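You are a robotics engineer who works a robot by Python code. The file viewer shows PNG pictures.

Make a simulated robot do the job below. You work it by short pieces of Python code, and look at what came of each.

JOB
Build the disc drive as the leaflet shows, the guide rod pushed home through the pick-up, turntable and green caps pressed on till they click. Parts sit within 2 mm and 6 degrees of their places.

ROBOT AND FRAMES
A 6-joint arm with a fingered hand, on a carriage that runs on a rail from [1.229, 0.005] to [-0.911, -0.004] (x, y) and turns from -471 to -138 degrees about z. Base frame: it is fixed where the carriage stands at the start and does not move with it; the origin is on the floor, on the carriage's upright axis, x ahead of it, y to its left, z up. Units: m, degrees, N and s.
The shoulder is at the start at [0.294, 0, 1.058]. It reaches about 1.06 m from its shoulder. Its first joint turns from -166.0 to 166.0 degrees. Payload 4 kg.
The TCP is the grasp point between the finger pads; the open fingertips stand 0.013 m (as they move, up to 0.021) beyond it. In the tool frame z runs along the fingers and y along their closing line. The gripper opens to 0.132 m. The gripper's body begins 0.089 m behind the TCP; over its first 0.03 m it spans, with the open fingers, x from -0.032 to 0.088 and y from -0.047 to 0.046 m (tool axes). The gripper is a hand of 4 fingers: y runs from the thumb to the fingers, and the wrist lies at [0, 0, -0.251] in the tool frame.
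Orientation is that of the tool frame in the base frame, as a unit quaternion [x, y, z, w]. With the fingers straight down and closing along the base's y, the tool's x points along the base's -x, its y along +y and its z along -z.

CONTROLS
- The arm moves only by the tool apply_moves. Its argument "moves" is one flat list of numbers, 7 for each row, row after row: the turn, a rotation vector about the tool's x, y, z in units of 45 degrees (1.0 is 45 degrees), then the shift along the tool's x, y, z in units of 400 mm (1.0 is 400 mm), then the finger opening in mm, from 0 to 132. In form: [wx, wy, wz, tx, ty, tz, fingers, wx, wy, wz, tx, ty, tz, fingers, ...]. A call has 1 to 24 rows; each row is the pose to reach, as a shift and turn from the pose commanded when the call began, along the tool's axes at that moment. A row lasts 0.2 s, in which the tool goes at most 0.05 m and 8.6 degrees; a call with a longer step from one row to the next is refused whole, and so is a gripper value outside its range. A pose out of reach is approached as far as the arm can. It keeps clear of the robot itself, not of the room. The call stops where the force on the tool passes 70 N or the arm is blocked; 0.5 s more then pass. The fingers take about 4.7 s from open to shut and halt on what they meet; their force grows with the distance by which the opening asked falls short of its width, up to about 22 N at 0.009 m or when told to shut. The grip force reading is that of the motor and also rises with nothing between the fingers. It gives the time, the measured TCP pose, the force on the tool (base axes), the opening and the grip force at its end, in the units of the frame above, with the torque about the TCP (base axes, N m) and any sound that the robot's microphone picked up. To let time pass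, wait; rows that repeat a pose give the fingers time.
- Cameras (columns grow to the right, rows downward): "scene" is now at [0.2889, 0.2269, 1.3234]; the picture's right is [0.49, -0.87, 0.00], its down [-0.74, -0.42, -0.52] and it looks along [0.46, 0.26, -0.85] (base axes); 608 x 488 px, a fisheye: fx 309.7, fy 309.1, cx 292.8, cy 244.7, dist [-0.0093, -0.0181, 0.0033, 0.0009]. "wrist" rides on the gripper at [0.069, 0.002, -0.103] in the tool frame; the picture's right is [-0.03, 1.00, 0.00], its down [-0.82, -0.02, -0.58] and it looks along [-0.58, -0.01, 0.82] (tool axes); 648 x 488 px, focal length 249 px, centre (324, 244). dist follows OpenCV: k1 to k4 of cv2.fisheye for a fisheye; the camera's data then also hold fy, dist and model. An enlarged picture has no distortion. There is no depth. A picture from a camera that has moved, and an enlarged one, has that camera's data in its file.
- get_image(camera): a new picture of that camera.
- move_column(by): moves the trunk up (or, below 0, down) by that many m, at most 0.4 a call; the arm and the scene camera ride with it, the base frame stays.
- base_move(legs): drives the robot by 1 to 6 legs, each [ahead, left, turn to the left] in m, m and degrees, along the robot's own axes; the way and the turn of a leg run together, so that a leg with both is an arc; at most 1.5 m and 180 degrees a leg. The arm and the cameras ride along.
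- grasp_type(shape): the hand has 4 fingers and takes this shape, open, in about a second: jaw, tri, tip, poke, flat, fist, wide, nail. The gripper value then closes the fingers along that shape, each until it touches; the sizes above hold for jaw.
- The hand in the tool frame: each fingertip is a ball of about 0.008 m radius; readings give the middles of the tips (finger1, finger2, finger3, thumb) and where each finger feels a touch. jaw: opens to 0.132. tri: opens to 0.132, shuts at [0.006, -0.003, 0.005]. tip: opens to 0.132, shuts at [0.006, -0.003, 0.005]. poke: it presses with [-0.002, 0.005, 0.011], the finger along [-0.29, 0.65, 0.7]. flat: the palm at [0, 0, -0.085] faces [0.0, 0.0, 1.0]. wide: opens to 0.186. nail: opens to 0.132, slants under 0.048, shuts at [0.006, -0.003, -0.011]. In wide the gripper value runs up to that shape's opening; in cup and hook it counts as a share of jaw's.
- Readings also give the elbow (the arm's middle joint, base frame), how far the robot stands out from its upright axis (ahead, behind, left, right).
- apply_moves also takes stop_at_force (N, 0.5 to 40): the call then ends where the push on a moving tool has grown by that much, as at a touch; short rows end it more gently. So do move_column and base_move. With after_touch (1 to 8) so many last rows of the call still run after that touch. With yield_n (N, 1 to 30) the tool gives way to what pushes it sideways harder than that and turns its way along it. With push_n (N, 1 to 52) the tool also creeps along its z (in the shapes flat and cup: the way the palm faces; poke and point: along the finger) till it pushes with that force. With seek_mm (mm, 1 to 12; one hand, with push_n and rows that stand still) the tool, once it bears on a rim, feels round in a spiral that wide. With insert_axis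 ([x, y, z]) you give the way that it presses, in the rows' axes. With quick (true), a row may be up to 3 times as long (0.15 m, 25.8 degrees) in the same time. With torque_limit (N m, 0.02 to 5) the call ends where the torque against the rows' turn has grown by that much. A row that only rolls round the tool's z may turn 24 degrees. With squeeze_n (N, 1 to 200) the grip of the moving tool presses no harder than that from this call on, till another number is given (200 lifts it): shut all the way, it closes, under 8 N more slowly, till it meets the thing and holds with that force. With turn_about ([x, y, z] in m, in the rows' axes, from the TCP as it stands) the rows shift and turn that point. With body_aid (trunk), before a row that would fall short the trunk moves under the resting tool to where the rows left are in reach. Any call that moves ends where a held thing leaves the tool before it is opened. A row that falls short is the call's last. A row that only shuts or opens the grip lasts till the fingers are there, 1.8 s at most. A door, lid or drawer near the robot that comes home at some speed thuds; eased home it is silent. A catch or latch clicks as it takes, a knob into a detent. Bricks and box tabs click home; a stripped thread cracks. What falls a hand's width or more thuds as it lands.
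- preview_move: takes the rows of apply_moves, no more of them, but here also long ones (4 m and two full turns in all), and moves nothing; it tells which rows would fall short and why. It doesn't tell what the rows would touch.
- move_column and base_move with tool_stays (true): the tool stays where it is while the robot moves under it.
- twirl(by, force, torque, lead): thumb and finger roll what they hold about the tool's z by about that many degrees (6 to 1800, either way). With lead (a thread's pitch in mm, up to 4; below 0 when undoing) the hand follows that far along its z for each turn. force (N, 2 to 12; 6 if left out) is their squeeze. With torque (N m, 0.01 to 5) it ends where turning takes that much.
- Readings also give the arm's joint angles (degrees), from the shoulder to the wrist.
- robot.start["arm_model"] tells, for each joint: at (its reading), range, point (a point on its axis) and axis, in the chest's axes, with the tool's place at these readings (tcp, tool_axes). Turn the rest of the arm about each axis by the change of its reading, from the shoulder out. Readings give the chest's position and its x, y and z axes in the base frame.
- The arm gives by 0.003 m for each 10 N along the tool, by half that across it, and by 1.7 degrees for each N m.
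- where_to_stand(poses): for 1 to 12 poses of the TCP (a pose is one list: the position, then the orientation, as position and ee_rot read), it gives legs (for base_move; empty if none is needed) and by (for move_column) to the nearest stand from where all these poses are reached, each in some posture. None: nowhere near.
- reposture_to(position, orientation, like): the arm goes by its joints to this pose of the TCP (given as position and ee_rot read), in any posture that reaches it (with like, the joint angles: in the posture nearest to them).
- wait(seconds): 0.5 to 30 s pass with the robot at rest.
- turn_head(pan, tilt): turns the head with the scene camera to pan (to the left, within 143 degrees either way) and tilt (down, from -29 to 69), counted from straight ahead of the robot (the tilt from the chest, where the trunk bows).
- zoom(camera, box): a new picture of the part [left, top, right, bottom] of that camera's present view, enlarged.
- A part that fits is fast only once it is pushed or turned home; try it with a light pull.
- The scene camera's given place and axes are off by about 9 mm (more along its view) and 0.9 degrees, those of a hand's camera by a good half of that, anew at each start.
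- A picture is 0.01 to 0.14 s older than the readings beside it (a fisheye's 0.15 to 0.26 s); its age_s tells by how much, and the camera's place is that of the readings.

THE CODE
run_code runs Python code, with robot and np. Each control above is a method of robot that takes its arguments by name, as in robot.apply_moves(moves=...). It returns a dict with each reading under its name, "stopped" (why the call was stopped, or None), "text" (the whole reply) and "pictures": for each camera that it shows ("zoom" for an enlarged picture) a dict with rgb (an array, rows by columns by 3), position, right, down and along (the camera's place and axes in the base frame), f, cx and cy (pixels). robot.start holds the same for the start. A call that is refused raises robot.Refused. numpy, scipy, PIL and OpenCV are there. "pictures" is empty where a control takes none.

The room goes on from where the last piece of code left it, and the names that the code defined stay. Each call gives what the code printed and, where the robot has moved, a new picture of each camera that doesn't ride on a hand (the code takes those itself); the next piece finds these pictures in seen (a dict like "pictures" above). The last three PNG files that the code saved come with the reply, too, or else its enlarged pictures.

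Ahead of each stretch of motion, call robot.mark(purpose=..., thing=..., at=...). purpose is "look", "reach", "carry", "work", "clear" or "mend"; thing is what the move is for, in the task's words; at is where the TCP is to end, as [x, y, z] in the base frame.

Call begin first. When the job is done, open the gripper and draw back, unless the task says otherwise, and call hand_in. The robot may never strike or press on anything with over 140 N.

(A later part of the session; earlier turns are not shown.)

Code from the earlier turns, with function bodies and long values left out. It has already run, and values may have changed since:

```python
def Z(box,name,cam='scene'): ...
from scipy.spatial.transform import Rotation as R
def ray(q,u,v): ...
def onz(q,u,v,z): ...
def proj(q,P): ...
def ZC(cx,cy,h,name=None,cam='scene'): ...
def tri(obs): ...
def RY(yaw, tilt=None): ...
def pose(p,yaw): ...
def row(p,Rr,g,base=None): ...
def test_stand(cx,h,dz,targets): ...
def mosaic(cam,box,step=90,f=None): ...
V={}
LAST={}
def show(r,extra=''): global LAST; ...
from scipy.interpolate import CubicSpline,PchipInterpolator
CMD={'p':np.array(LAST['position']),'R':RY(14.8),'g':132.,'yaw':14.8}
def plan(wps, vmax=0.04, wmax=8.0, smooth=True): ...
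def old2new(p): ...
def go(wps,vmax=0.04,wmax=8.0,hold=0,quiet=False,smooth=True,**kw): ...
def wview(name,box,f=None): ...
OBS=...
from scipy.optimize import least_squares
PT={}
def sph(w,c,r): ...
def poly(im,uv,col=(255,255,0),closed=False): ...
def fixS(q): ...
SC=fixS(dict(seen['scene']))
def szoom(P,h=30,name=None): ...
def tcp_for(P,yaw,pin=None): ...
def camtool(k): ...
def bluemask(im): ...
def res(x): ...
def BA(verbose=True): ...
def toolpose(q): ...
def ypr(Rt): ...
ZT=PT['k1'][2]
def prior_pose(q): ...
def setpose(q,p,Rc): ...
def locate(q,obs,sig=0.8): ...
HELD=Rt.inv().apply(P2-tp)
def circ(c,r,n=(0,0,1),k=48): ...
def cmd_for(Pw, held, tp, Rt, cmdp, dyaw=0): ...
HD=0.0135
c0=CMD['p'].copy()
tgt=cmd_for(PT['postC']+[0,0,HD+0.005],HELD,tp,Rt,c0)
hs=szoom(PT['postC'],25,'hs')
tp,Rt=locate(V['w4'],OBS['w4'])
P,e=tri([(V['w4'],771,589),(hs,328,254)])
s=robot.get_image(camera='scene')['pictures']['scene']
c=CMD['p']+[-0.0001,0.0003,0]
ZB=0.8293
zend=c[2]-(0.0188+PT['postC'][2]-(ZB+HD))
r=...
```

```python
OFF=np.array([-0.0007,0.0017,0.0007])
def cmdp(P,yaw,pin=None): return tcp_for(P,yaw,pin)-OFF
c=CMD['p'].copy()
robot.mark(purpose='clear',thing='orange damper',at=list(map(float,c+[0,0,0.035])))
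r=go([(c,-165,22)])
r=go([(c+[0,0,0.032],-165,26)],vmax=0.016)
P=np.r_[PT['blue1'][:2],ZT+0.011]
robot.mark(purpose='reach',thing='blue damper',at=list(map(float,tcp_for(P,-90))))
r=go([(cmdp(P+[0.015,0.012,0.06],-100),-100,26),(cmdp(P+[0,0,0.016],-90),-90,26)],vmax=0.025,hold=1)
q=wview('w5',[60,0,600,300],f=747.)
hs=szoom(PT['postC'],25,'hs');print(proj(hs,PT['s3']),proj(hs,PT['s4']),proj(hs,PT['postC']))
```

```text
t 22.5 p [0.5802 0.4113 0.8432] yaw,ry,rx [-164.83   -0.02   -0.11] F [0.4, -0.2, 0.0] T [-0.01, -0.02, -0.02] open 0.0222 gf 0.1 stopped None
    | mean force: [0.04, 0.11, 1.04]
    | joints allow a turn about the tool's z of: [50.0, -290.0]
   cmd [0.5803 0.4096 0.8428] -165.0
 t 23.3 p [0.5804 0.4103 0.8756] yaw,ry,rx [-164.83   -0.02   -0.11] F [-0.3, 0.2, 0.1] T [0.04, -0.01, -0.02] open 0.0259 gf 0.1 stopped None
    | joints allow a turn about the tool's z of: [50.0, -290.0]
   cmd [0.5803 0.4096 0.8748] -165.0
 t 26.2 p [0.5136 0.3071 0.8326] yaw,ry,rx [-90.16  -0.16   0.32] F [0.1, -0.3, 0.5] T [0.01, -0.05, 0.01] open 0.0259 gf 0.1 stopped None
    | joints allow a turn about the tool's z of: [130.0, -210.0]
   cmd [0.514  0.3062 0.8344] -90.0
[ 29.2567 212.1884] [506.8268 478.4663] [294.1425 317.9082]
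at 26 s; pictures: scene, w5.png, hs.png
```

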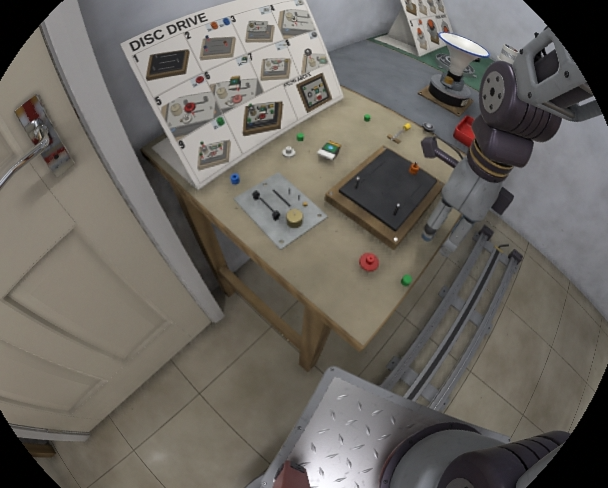

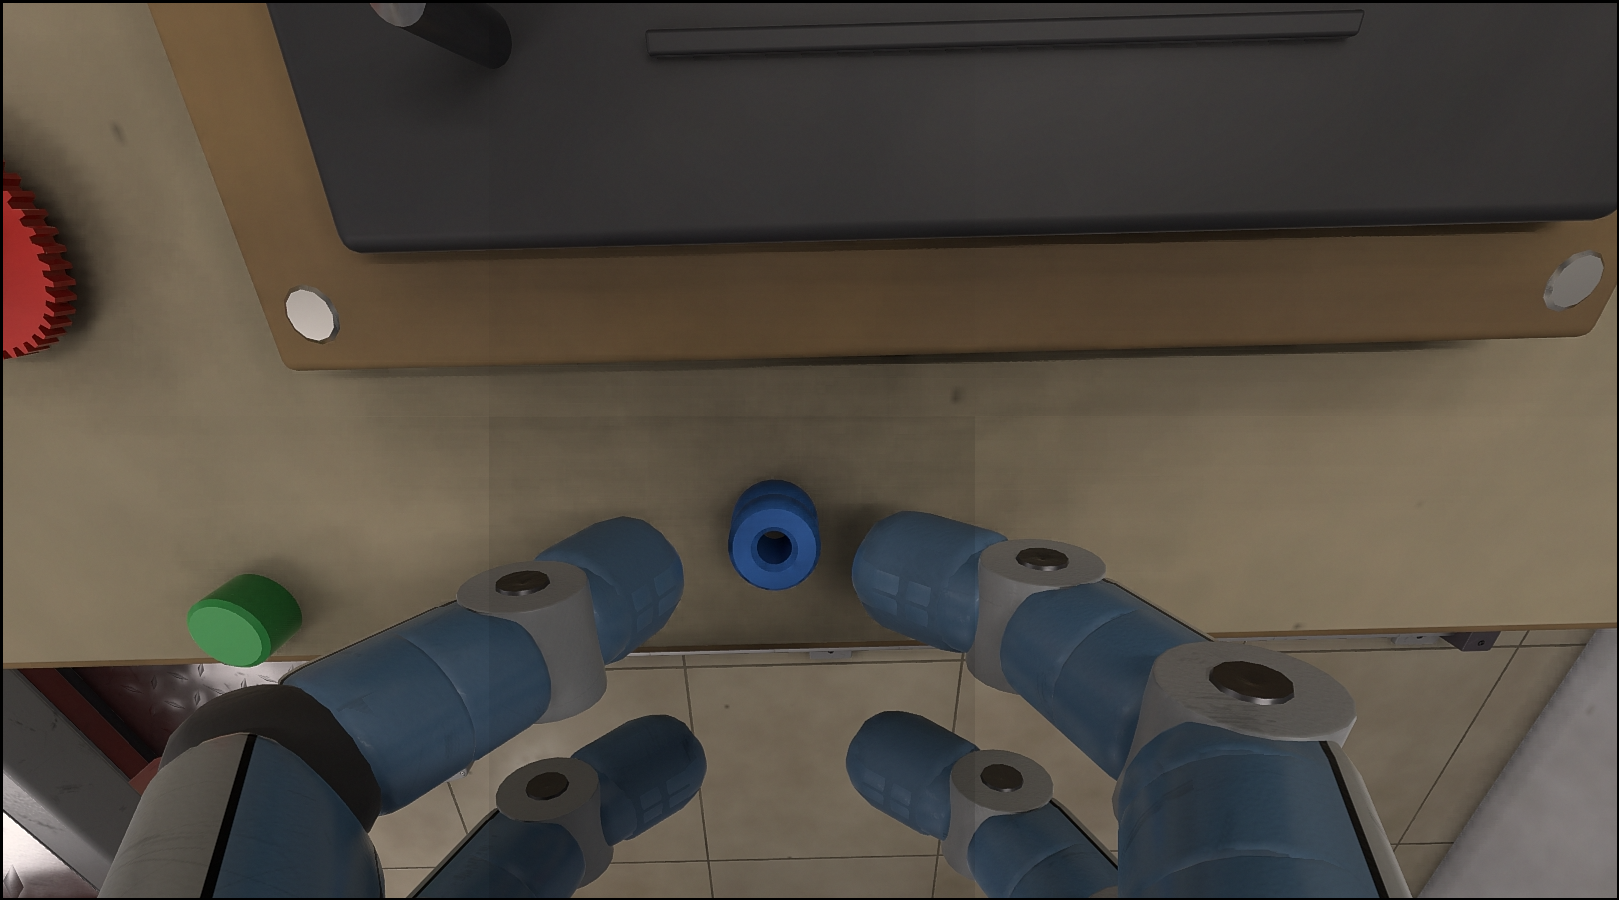

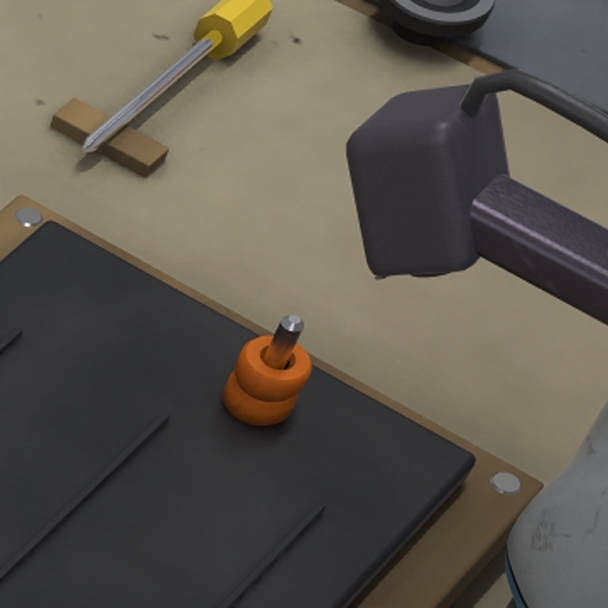

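```python
def rescene(q,obs):
    R0=R.from_matrix(np.array([V['s1'][k] for k in ['right','down','along']]).T);p0=V['s1']['position']
    def res(e):
        setpose(q,p0+e[:3],R.from_rotvec(e[3:])*R0);return np.r_[(proj(q,np.array([PT[n] for n in obs]))-np.array(list(obs.values()))).ravel()/0.6,e[:3]/0.001,e[3:]/0.002]
    s=least_squares(res,np.zeros(6),x_scale=0.001);print('scene',s.x*1000,np.round(res(s.x)[:-6]*0.6,1))
    global SP
    SP={k:q[k] for k in ['position','right','down','along']};SC.update(SP)
rescene(hs,dict(s3=(29,216),s4=(505.5,482),postC=(293,321.5)))
def fixS(q): q.update(SP);return q
OBS['w5']=dict(s1=(309.5,315),s4=(1576,280.5),blue1=(774,550),g1=(226,635.5))
tp,Rt=locate(V['w5'],OBS['w5'])
PIN=np.array([0.0178,0.0002,0.005])
def descend(Pw,tp,Rt,g,slow=0.005,pin=None):
    d=np.array(Pw)-(tp+Rt.apply(PIN if pin is None else pin));print('delta',d*1000);assert np.abs(d[:2]).max()<0.004
    t=CMD['p']+d;y=CMD['yaw']
    return go([(t+[0,0,-d[2]*0.5],y,g),(t,y,g)],vmax=slow,stop_at_force=4)
r=descend(np.r_[PT['blue1'][:2],ZT+0.011],tp,Rt,21)
if not r['stopped']:
    r=go([(CMD['p'],CMD['yaw'],4)],hold=1)
q=wview('w6',[60,0,600,300],f=747.)
```

```text
scene [-0.1577 -0.1481  0.5316  0.4445 -0.7727  0.3958] [-0.3 -0.2  0.1  0.   0.1  0.1]
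e [-2.    0.38  0.04] [ 0.18 -0.17  0.07] {'s1': [-0.9, 0.3], 's4': [0.1, 0.3], 'blue1': [0.1, -0.6], 'g1': [0.7, -0.2]}
tool [512.62 308.32 833.16] [-90.1   -0.26   0.43] minus cmd [-1.43  2.11 -1.27] minus reading [-0.98  1.22  0.56]
delta [  0.4784  -0.2453 -14.1638]
 t 27.4 p [0.513  0.3074 0.8197] yaw,ry,rx [-90.16  -0.     0.16] F [0.4, 0.0, -0.1] T [0.03, -0.05, 0.01] open 0.0211 gf 0.0 stopped None
    | joints allow a turn about the tool's z of: [130.0, -210.0]
   cmd [0.5145 0.306  0.8203] -90.0
 t 29.1 p [0.5131 0.3075 0.8198] yaw,ry,rx [-90.16  -0.16   0.16] F [-0.2, -0.9, -0.1] T [0.04, 0.0, 0.0] open 0.0109 gf 4.2 stopped None
    | mean force: [0.04, 0.18, -0.05]
    | touch: [[0.0175, 0.008, 0.0051], -, -, [0.0168, -0.008, 0.0048]]
    | joints allow a turn about the tool's z of: [130.0, -210.0]
   cmd [0.5145 0.306  0.8203] -90.0
at 29 s; pictures: scene, w6.png
```

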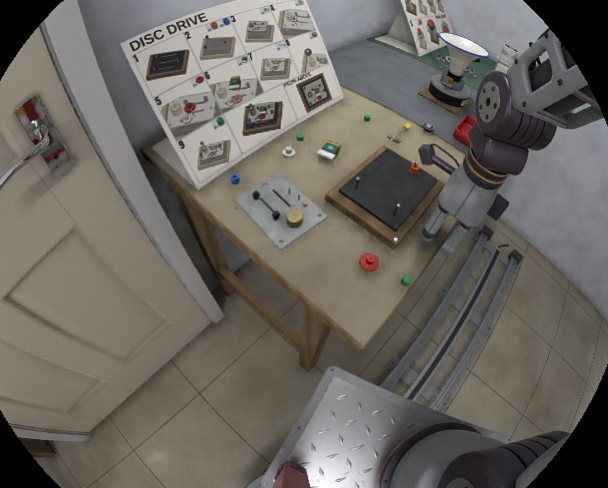

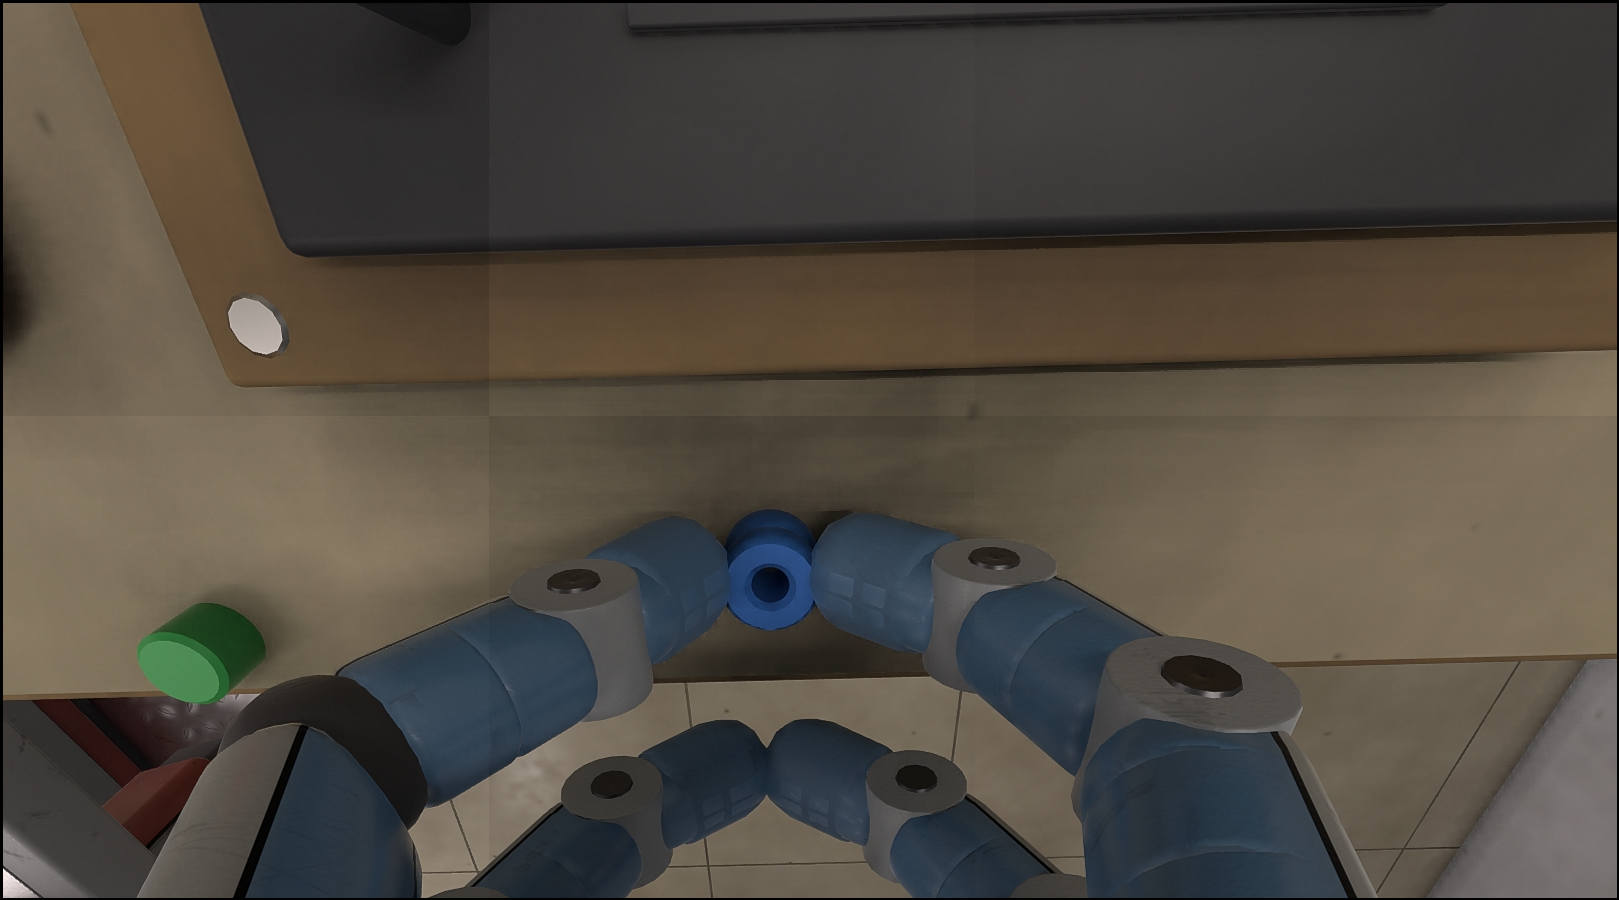

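```python
OBS['w6']=dict(s1=(255.5,326),blue1=(770,586.5),g1=(178,671))
tp,Rt=locate(V['w6'],OBS['w6']);del OBS['w6']
HELD=Rt.inv().apply(onz(V['w6'],770,586.5,PT['blue1'][2])-tp);print(HELD*1000)
c0=CMD['p'].copy()
tgt=cmd_for(PT['postA']+[0,0,HD+0.005],HELD,tp,Rt,c0)
robot.mark(purpose='carry',thing='blue damper',at=list(map(float,tgt-[0,0,0.030])))
r=go([(c0+[0,0.001,0.025],-90,4),(tgt+[0.01,-0.022,0.012],-90,4),(tgt,-90,4)],vmax=0.018,hold=1)
q=wview('w7',[60,0,600,300],f=747.)
```

```text
e [0.23 0.44 1.01] [0.35 0.06 0.66] {'s1': [-1.0, 2.8], 'blue1': [1.7, -1.2], 'g1': [-0.1, -1.1]}
tool [513.08 308.96 820.08] [-89.62  -0.02   0.63] minus cmd [-1.44  2.99 -0.19] minus reading [-0.02  1.46  0.28]
[16.722   0.1084  3.6906]
 t 30.9 p [0.4851 0.3682 0.8749] yaw,ry,rx [-90.16  -0.08   0.08] F [0.1, -0.5, -0.8] T [0.02, 0.0, 0.02] open 0.0103 gf 4.4 stopped None
    | touch: [[0.0167, 0.008, 0.0049], -, -, [0.0169, -0.0081, 0.0052]]
    | joints allow a turn about the tool's z of: [120.0, -220.0]
   cmd [0.4866 0.3683 0.875 ] -90.0
at 31 s; pictures: scene, w7.png
```

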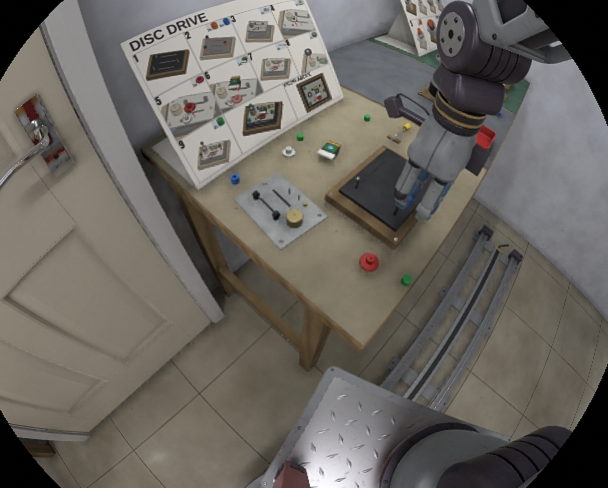

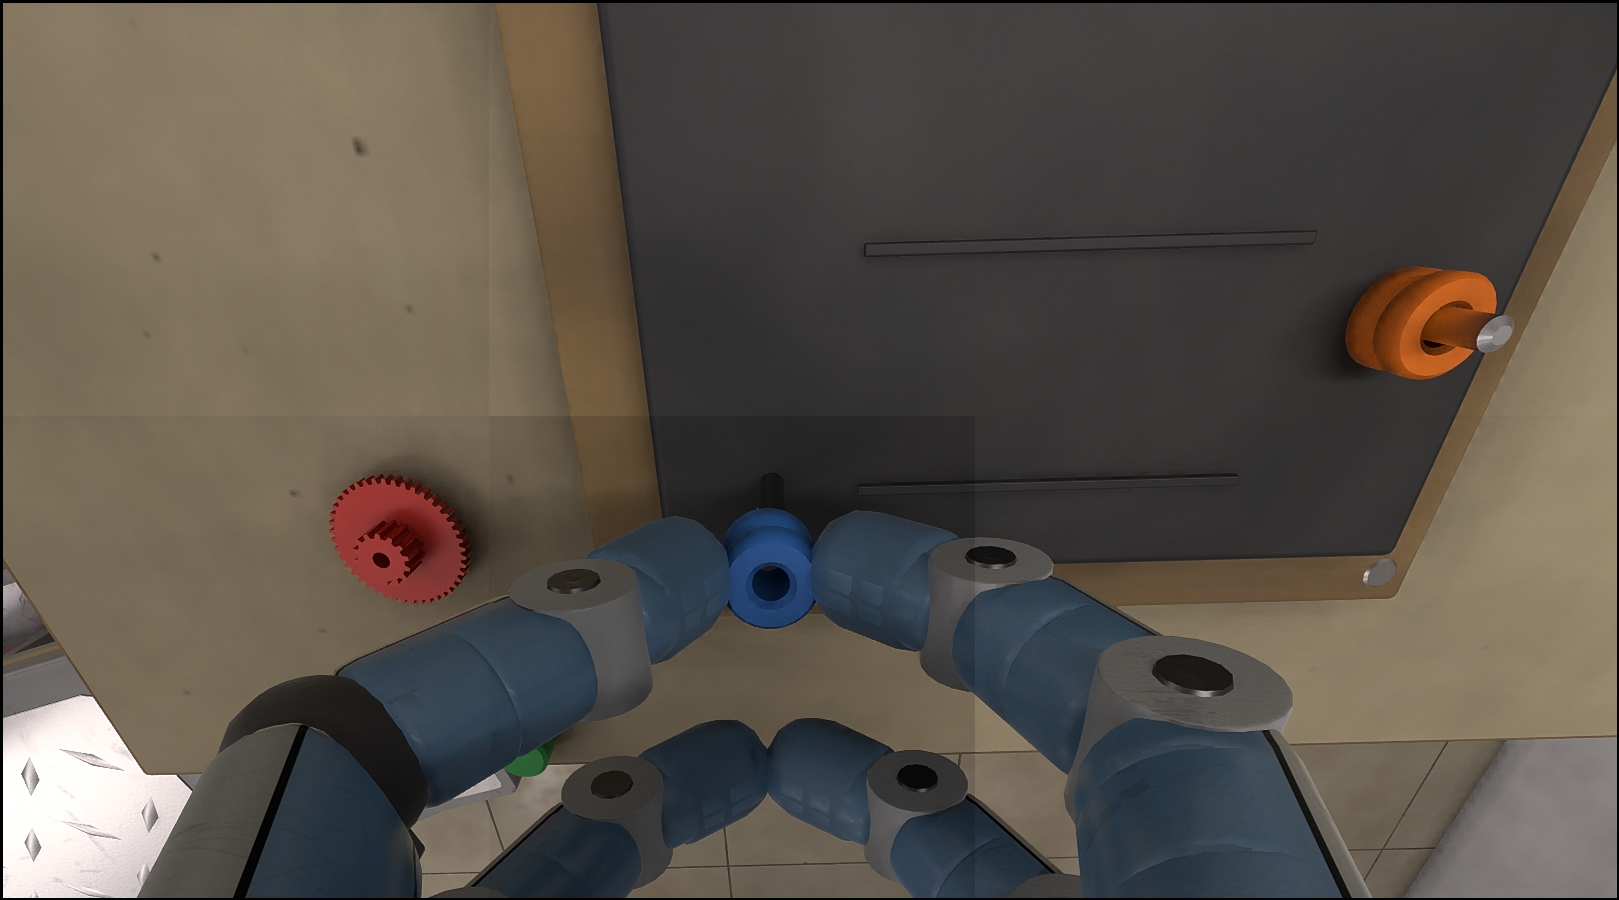

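```python
OBS['w7']=dict(postC=(1499.5,333),s4=(1381,572),red=(381.5,560.5),k1=(360,147.5),k6=(294.5,493.5),k5=(156,257.5))
BA(False)
tp,Rt=locate(V['w7'],OBS['w7'])
def intool(q,u,v,zt):
    tp,Rt=toolpose(q);o=Rt.inv().apply(q['position']-tp);d=Rt.inv().apply(ray(q,u,v));return o+d*(zt-o[2])/d[2]
HELD=intool(V['w7'],771,585.5,0.0033);print(HELD*1000)
def seat(Pw,held,tp,Rt,first=0.003,over=0.0015,f1=5,f2=3,v=0.004):
    d=np.array(Pw)-(tp+Rt.apply(held));print('delta',d*1000);assert np.abs(d[:2]).max()<0.003
    c=CMD['p'].copy();t=c+d;y=CMD['yaw'];g=CMD['g']
    r=go([(np.r_[t[:2],c[2]-first],y,g),(t+[0,0,0.002],y,g)],vmax=v,stop_at_force=f1,smooth=False)
    if r['stopped']: return r,False
    r=go([(t-[0,0,over],y,g)],vmax=0.0012,stop_at_force=f2)
    return r,True
r,ok=seat(np.r_[PT['postA'][:2],PT['postA'][2]-0.0104],HELD,tp,Rt,over=0.001)
```

```text
scene [ 3.35 -2.02 25.94] [-0.13  0.12  0.46]
wrist [1.36 3.   3.15] [-0.04  0.56  0.  ]
e [11.33  0.88  0.56] [ 0.09  6.57 -1.61] {'postC': [-7.5, -1.9], 's4': [23.3, 17.9], 'red': [1.8, -1.0], 'k1': [0.3, 26.5], 'k6': [22.7, 1.6], 'k5': [-292.4, -123.1]}
tool [497.18 369.47 874.23] [-91.94   6.45   0.29] minus cmd [10.56  1.15 -0.78] minus reading [12.08  1.27 -0.67]
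[17.3305  0.2995  3.3   ]
delta [-12.5144   1.2482 -29.0652]
Traceback (most recent call last):
  File "code35", line 14, in <module>
    r,ok=seat(np.r_[PT['postA'][:2],PT['postA'][2]-0.0104],HELD,tp,Rt,over=0.001)
         ~~~~^^^^^^^^^^^^^^^^^^^^^^^^^^^^^^^^^^^^^^^^^^^^^^^^^^^^^^^^^^^^^^^^^^^^
  File "code35", line 8, in seat
    d=np.array(Pw)-(tp+Rt.apply(held));print('delta',d*1000);assert np.abs(d[:2]).max()<0.003
                                                                    ^^^^^^^^^^^^^^^^^^^^^^^^^
AssertionError
at 31 s; pictures: none, as the robot has not moved
```

```python
del OBS['w7']['k5']
def pred(q):
    w=setpose(dict(q),*prior_pose(q));o={}
    for n,P in PT.items():
        if (P-w['position'])@w['along']>0.02:
            u,v=proj(w,P)
            if 0<u<q['rgb'].shape[1] and 0<v<q['rgb'].shape[0]: o[n]=(int(u),int(v))
    print(o)
pred(V['w7'])
BA()
tp,Rt=locate(V['w7'],OBS['w7'])
HELD=intool(V['w7'],771,585.5,0.0033);print(HELD*1000)
r,ok=seat(np.r_[PT['postA'][:2],PT['postA'][2]-0.0104],HELD,tp,Rt,over=0.001)
```

```text
{'blue1': (887, 710), 'g1': (518, 760), 'k1': (352, 148), 'k6': (289, 495), 'orange': (92, 300), 'postA': (764, 529), 'postC': (1500, 333), 'red': (375, 563), 's1': (627, 595), 's4': (1381, 573)}
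s0 e [-0.02 -0.22  0.07] [ 0.04 -0.02  0.  ] rms 0.44 {}
s1 e [ 0.06  0.22 -0.09] [-0.04  0.02 -0.03] rms 0.44 {}
w0 e [-0.36 -0.28 -0.1 ] [ 0.06 -0.12  0.1 ] rms 0.5 {}
w1 e [ 0.99  0.1  -0.99] [-0.1   0.04  0.02] rms 0.46 {}
w2 e [-0.21 -0.2   0.49] [ 0.1  -0.03 -0.11] rms 0.28 {}
w3 e [0.44 0.39 0.17] [ 0.02 -0.02  0.01] rms 0.09 {}
w4 e [ 0.51 -0.33  0.07] [ 0.02  0.01 -0.04] rms 0.06 {}
w5 e [-1.01  0.19 -0.57] [ 0.04 -0.07  0.04] rms 0.16 {}
w7 e [-0.4   0.13  0.93] [-0.02 -0.1   0.06] rms 0.19 {}
scene [ 3.52 -2.7  25.82] [-0.16  0.11  0.42]
wrist [0.87 2.61 2.99] [-0.14  0.72 -0.03]
e [-0.4   0.13  0.93] [-0.02 -0.1   0.06] {'postC': [-0.2, -0.1], 's4': [0.4, 0.3], 'red': [0.0, -0.0], 'k1': [-0.2, 0.1], 'k6': [0.1, -0.1]}
tool [485.58 368.75 874.69] [-90.24  -0.21   0.09] minus cmd [-1.04  0.43 -0.32] minus reading [ 0.48  0.55 -0.21]
[17.5709  0.1124  3.3   ]
delta [  0.0018   2.0081 -29.8776]
 t 32.9 p [0.4865 0.371  0.8471] yaw,ry,rx [-90.16  -0.16   0.16] F [-0.3, 0.1, -0.3] T [-0.03, -0.01, 0.03] open 0.0108 gf 4.7 stopped None
    | touch: [[0.0168, 0.0076, 0.0054], -, -, [0.0168, -0.0077, 0.0049]]
    | joints allow a turn about the tool's z of: [120.0, -220.0]
   cmd [0.4866 0.3703 0.8471] -90.0
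 t 34.1 p [0.4863 0.3713 0.8438] yaw,ry,rx [-90.16  -0.08   0.24] F [0.7, -1.4, 1.5] T [0.02, -0.01, -0.02] open 0.0108 gf 5.6 stopped None
    | touch: [[0.0169, 0.008, 0.0051], -, -, [0.0167, -0.0077, 0.0049]]
    | joints allow a turn about the tool's z of: [120.0, -220.0]
   cmd [0.4866 0.3703 0.8441] -90.0
at 34 s; pictures: scene
```

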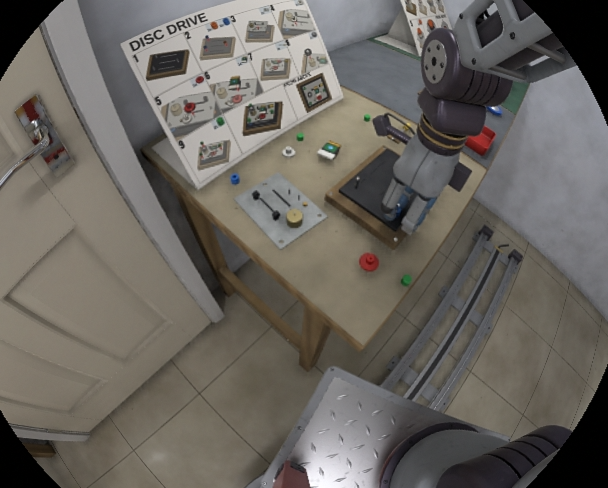

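```python
print('leaflet foot',onz(V['s1'],10,750,ZT),onz(V['s1'],938,125,ZT),tri([(V['s1'],225,196),(V['s0'],187,463)]))
ZT=PT['k1'][2]
P=np.r_[PT['blue2'][:2],ZT+0.011]
OFF=np.array([-0.0008,0.0013,0.0002])
print(robot.preview_move(moves=row(cmdp(P+[0,0,0.06],-175),RY(-175),26)+row(cmdp(P,-175),RY(-175),26))['text'])
c=CMD['p'].copy()
robot.mark(purpose='clear',thing='blue damper',at=list(map(float,c+[0,0,0.035])))
r=go([(c,-90,22)])
r=go([(c+[0,0,0.032],-90,26)],vmax=0.016)
robot.mark(purpose='reach',thing='second blue damper',at=list(map(float,tcp_for(P,-175))))
r=go([(c+[-0.02,0.04,0.055],-105,26),(cmdp(P+[0.012,-0.035,0.06],-165),-165,26),(cmdp(P+[0,0,0.018],-175),-175,26)],vmax=0.03,hold=1)
q=wview('w8',[160,0,648,300],f=747.);pred(q)
```

```text
leaflet foot [0.3464 0.675  0.8031] [0.727  0.6737 0.8031] (array([0.4701, 0.7156, 0.8802]), array([0.1, 0.1]))
every row is in reach
fingertips at the last pose, as now bent (base frame): [[0.372, 0.628, 0.813], [0.335, 0.633, 0.815], [0.334, 0.646, 0.815], [0.369, 0.655, 0.813]]
 t 35.5 p [0.487  0.3714 0.8437] yaw,ry,rx [-90.16  -0.16   0.16] F [-0.4, 0.8, -0.7] T [-0.03, 0.0, 0.04] open 0.0224 gf 0.1 stopped None
    | mean force: [0.36, -0.28, 0.89]
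    | joints allow a turn about the tool's z of: [120.0, -220.0]
   cmd [0.4866 0.3703 0.8441] -90.0
 t 36.3 p [0.4836 0.3717 0.8758] yaw,ry,rx [-90.16  -0.08   0.24] F [0.1, 0.7, 0.1] T [0.02, 0.02, 0.0] open 0.0269 gf 0.0 stopped None
    | joints allow a turn about the tool's z of: [120.0, -220.0]
   cmd [0.4866 0.3703 0.8761] -90.0
 t 39.2 p [0.3532 0.6424 0.8358] yaw,ry,rx [-174.73   -0.13   -0.34] F [0.6, -0.5, 1.2] T [0.04, 0.0, 0.01] open 0.027 gf 0.0 stopped None
    | joints allow a turn about the tool's z of: [10.0, -330.0]
   cmd [0.3534 0.6387 0.836 ] -175.0
{'blue2': (483, 548), 'd2': (1160, 760), 'd3': (617, 671), 'd4': (825, 59), 'hB': (1152, 720), 'hC': (774, 364), 'k2': (687, 707), 'k5': (1208, 820), 'pin1': (1305, 308), 'pin2': (1163, 310), 'pinion': (1331, 322), 'spindle': (1347, 597)}
at 39 s; pictures: scene, w8.png
```

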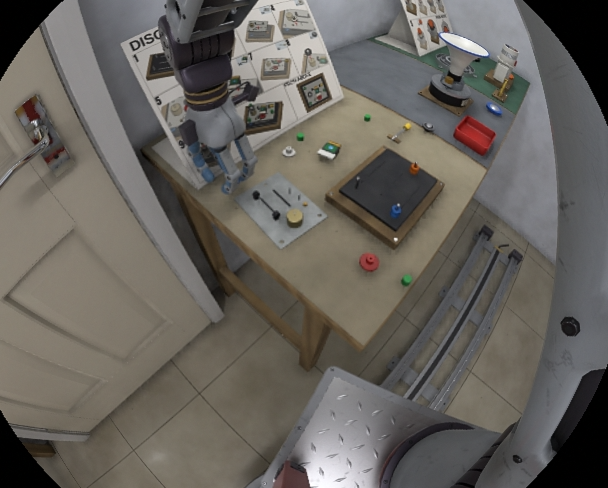

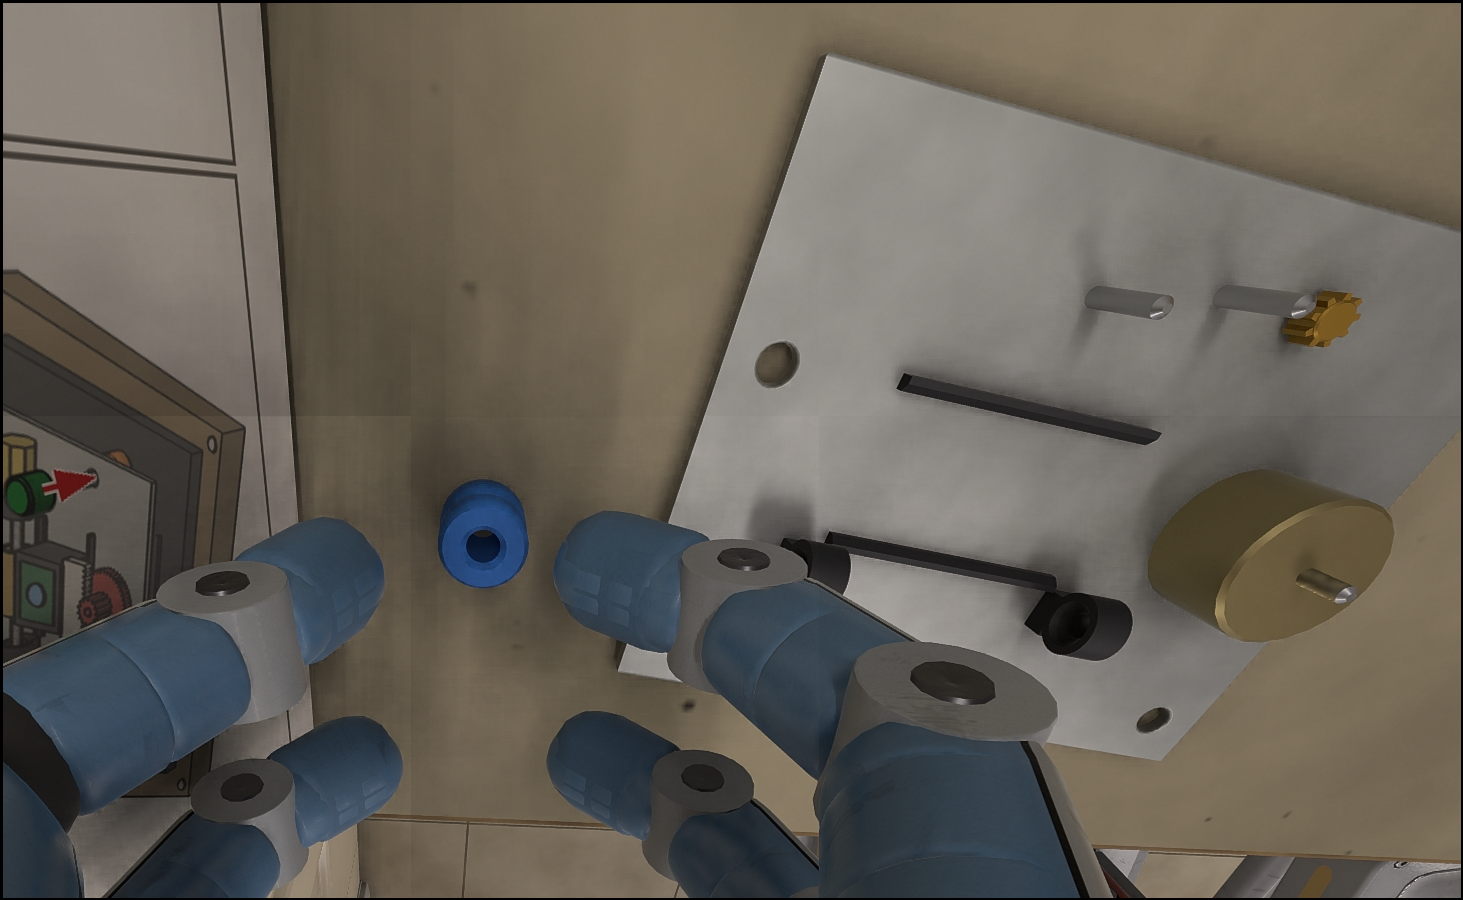

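```python
OBS['w8']=dict(blue2=(483,547.5),d2=(1161,760),d3=(618,671),d4=(827,55),hB=(1153.5,719.5),hC=(776.5,364),k2=(688,706),pin1=(1306,305),pin2=(1164,307.5),pinion=(1337,320),spindle=(1348,595),k5=(1208,819))
BA(False)
tp,Rt=locate(V['w8'],OBS['w8'])
def onx(q,u,v,x):
    tp,Rt=toolpose(q);o=Rt.inv().apply(q['position']-tp);d=Rt.inv().apply(ray(q,u,v));return (o+d*(x-o[0])/d[0])*1000
for k,pts in [('w5',[(1251,682,.028),(1355,718,.027),(1042,558,.0265),(1105,570,.026),(522,582,.0265),(458,592,.026),(265,790,.018),(160,770,.018)]),('w7',[(1193,674,.028),(1292,700,.027),(318,780,.018),(217,760,.018)])]:
    for p in pts: print(k,p,onx(V[k],*p))
# leaflet plane
L=[tri([(V['s1'],*a),(V['s0'],*b)])[0] for a,b in [((225,196),(187,463)),((214,394),(223,622)),((458,347),(458,511)),((473,163),(430,362)),((672,236),(645,360)),((847,121),(790,220))]]
L=np.array(L);c=L.mean(0);LN=np.linalg.svd(L-c)[2][2];LN*=np.sign(LN[2]);LC=c;print(L,LN)
```

```text
scene [ 3.35 -2.88 25.68] [-0.18  0.14  0.42]
wrist [0.93 2.57 2.97] [-0.18  0.71 -0.02]
e [-0.22 -0.12 -0.21] [-0.03  0.05 -0.  ] {'blue2': [0.2, -0.0], 'd2': [0.1, -0.2], 'd3': [-0.0, -0.2], 'd4': [0.1, 0.1], 'hB': [-0.1, -0.2], 'hC': [-0.4, -0.3], 'k2': [-0.3, 0.2], 'pin1': [0.1, 0.2], 'pin2': [0.2, -0.2], 'pinion': [-0.5, 0.2], 'spindle': [0.2, 0.2], 'k5': [0.4, -0.0]}
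tool [353.08 641.88 835.01] [-174.78    0.04   -0.39] minus cmd [-0.29  3.19 -0.95] minus reading [-0.12 -0.52 -0.79]
w5 (1251, 682, 0.028) [ 28.      46.0468 -43.4352]
w5 (1355, 718, 0.027) [ 27.      53.2337 -48.1817]
w5 (1042, 558, 0.0265) [26.5    36.318  -9.5988]
w5 (1105, 570, 0.026) [ 26.      43.6334 -12.7009]
w5 (522, 582, 0.0265) [ 26.5    -30.9326 -14.0395]
w5 (458, 592, 0.026) [ 26.     -38.6575 -15.5776]
w5 (265, 790, 0.018) [ 18.     -50.096  -44.3443]
w5 (160, 770, 0.018) [ 18.     -63.141  -40.7093]
w7 (1193, 674, 0.028) [ 28.      41.3471 -41.8122]
w7 (1292, 700, 0.027) [ 27.      49.3286 -45.1012]
w7 (318, 780, 0.018) [ 18.     -45.4964 -42.8937]
w7 (217, 760, 0.018) [ 18.     -58.1343 -39.1546]
[[0.4701 0.7155 0.8802]
 [0.4433 0.6968 0.8458]
 [0.5193 0.6843 0.8257]
 [0.5469 0.704  0.8591]
 [0.6058 0.6812 0.8192]
 [0.6874 0.6812 0.8187]] [ 0.0008 -0.8693  0.4943]
at 39 s; pictures: none, as the robot has not moved
```

```python
def RY(yaw,tilt=0.): return R.from_euler('z',yaw,degrees=True)*R.from_quat([0,1,0,0])*R.from_euler('y',-tilt,degrees=True)
CMD['tilt']=0.
def plan(wps,vmax=0.04,wmax=8.0,smooth=True):
    P=[list(CMD['p'])+[CMD['yaw'],CMD['tilt'],CMD['g']]]
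    for p,y,g in wps: P.append(list(p)+(list(y) if np.ndim(y) else [y,P[-1][4]])+[g])
    P=np.array(P,float)
    ln=lambda A: np.maximum(np.linalg.norm(np.diff(A[:,:3],axis=0),axis=1)/vmax,np.linalg.norm(np.diff(A[:,3:5],axis=0),axis=1)/wmax)
    s=np.r_[0,np.cumsum(np.maximum(ln(P),1e-3))];ss=np.linspace(0,s[-1],2001)
    Q=PchipInterpolator(s,P)(ss) if smooth and len(P)>2 else np.stack([np.interp(ss,s,P[:,i]) for i in range(6)],1)
    L=np.r_[0,np.cumsum(ln(Q)+1e-9)];n=max(1,int(np.ceil(L[-1]-1e-4)))
    Q=np.stack([np.interp(np.linspace(0,L[-1],n+1)[1:],L,Q[:,i]) for i in range(6)],1)
    return [(q[:3],(q[3],q[4]),q[5]) for q in Q]
def go(wps,vmax=0.04,wmax=8.0,hold=0,smooth=True,**kw):
    rows=plan(wps,vmax,wmax,smooth);rows+=[rows[-1]]*hold
    while rows:
        n=len(rows) if len(rows)<=22 else 20
        chunk,rows=rows[:n],rows[n:]
        mv=[]
        for p,y,g in chunk: mv+=row(p,RY(*y),g)
        off=np.array(LAST['position'])-CMD['p']
        r=robot.apply_moves(moves=mv,**kw)
        p,y,g=chunk[-1]
        CMD.update(p=np.array(p),R=RY(*y),yaw=y[0],tilt=y[1],g=g)
        if r['stopped'] or 'push_n' in kw:
            CMD['p']=np.array(r['position'])-OFF
        if r['stopped']: break
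    show(r)
    return r
def show(r,extra=''):
    global LAST
    LAST=r
    print('t',r['time_s'],'p',np.array(r['position']),'cmd',CMD['p'],'F',r['force'],'T',r['wrist_torque'],'open',r['opening'],'gf',r['gripper_force'],'STOP '+r['stopped'] if r['stopped'] else '')
    known={'time_s','position','ee_rot','force','wrist_torque','opening','gripper_force','shape','fingertips','joint angles','elbow','trunk travel left (down, up)','robot x, y, heading','stands out','chest position','chest axes','head pan, tilt',"joints allow a turn about the tool's z of",'stopped'}
    x=[l for l in r['text'].split('\n') if l.split(':')[0] not in known]
    if x: print('    |',' | '.join(x))
    return r
def tcp_for(P,yaw,pin=None): return np.array(P,float)-(RY(*yaw) if np.ndim(yaw) else RY(yaw)).apply(PIN if pin is None else pin)
def aim(Pw,held,q,ori=None):
    # command position that brings tool point 'held' to Pw, using located view q, for new orientation ori
    tp,Rt=toolpose(q);cp,cR=q['cmd'];Rn=RY(*ori) if ori is not None else cR
    return np.array(Pw)-(Rt*cR.inv()*Rn).apply(held)-(tp-cp)
ZT=PT['k1'][2];P=np.r_[PT['blue2'][:2],ZT+0.011];o=(-138,4)
r=go([(aim(P+[0,0,0.009],PIN,V['w8'],o),o,23)],vmax=0.01)
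r=go([(aim(P,PIN,V['w8'],o),o,20)],vmax=0.005,stop_at_force=4)
if not r['stopped']: r=go([(CMD['p'],o,0)],hold=1,squeeze_n=10)
q=wview('w9',[160,0,648,300],f=747.);pred(q)
```

```text
t 40.6 p [0.3565 0.6279 0.8295] cmd [0.3576 0.6266 0.8295] F [-0.2, -0.4, -0.5] T [-0.01, 0.0, 0.03] open 0.0243 gf 0.0 
t 41.6 p [0.3574 0.6279 0.821 ] cmd [0.3576 0.6266 0.8205] F [0.2, 0.4, -0.8] T [0.04, 0.0, 0.0] open 0.0188 gf 0.0 
t 43.2 p [0.3574 0.6278 0.8212] cmd [0.3576 0.6266 0.8205] F [0.2, 0.3, -0.2] T [-0.01, -0.01, 0.04] open 0.0054 gf 9.5 
    | mean force: [-0.05, 0.0, 0.11] | touch: [[0.0193, 0.0076, 0.0046], -, -, [0.0176, -0.0071, 0.0053]]
{'blue2': (465, 576), 'd1': (1188, 839), 'd3': (488, 740), 'd4': (985, 391), 'hA': (1130, 838), 'hC': (785, 584), 'k2': (520, 798), 'k8': (1439, 440), 'pin1': (1091, 781), 'pin2': (1033, 732), 'pinion': (1083, 790), 's2': (1393, 766)}
at 43 s; pictures: scene, w9.png
```

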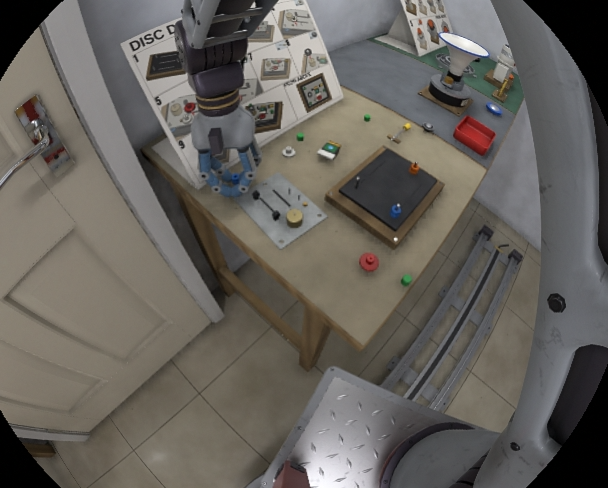

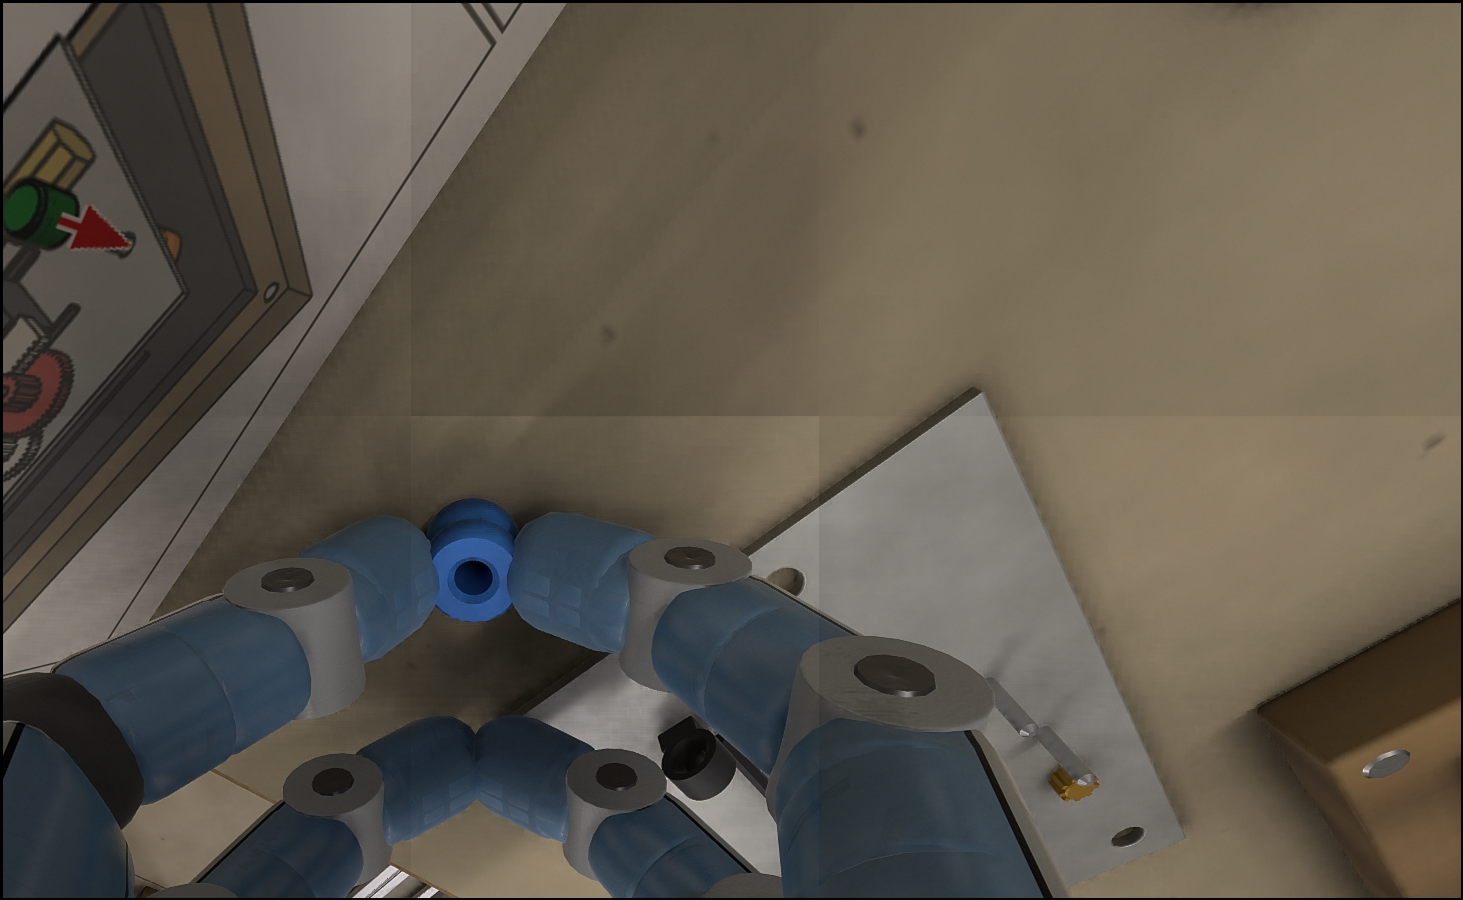

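```python
OBS['w9']=dict(d4=(984,392),d1=(1186,838),hA=(1128,836.5),k8=(1434,441),pin1=(1088.5,780.5),pin2=(1031,732),s2=(1386.5,765))
tp,Rt=locate(V['w9'],OBS['w9'])
HELD=Rt.inv().apply(onz(V['w9'],473,580,PT['blue2'][2])-tp);print(HELD*1000)
c0=CMD['p'].copy()
tgt=aim(PT['postB']+[0,0,HD+0.005],HELD,V['w9'])
robot.mark(purpose='carry',thing='second blue damper',at=list(map(float,tgt-[0,0,0.030])))
r=go([(c0+[0.001,-0.003,0.025],o,0),(c0+[0.025,-0.04,0.06],o,0),(tgt+[-0.012,0.018,0.014],o,0),(tgt,o,0)],vmax=0.025,hold=1)
q=wview('w10',[60,0,648,300],f=747.);pred(q)
```

```text
e [0.05 0.17 0.37] [-0.14 -0.06  0.08] {'d4': [-0.6, 0.3], 'd1': [-1.1, -0.0], 'hA': [-0.3, -0.0], 'k8': [-0.0, 0.4], 'pin1': [-0.0, -0.4], 'pin2': [0.5, -0.6], 's2': [1.9, 0.2]}
tool [357.07 628.52 820.84] [-137.82    2.65   -2.75] minus cmd [-0.56  1.92  0.38] minus reading [-0.33  0.72 -0.36]
[18.0999  0.48    3.9829]
t 46.1 p [0.4729 0.454  0.876 ] cmd [0.4726 0.4527 0.8753] F [-0.3, -0.1, 0.0] T [0.02, 0.02, 0.01] open 0.0054 gf 9.9 
    | touch: [[0.0197, 0.008, 0.0054], -, -, [0.0181, -0.0067, 0.0052]]
{'blue1': (1233, 713), 'd1': (602, 612), 'd2': (405, 795), 'd4': (24, 142), 'hA': (548, 610), 'hB': (392, 763), 'hC': (17, 335), 'k1': (666, 688), 'k5': (460, 856), 'k6': (753, 851), 'k8': (470, 196), 'orange': (626, 847), 'pin1': (344, 518), 'pin2': (243, 464), 'pinion': (425, 548), 'postA': (1046, 747), 'postB': (771, 526), 'postC': (1605, 159), 'red': (825, 867), 's1': (977, 787), 's2': (580, 500), 's4': (1710, 259), 'spindle': (374, 713)}
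at 46 s; pictures: scene, w10.png
```

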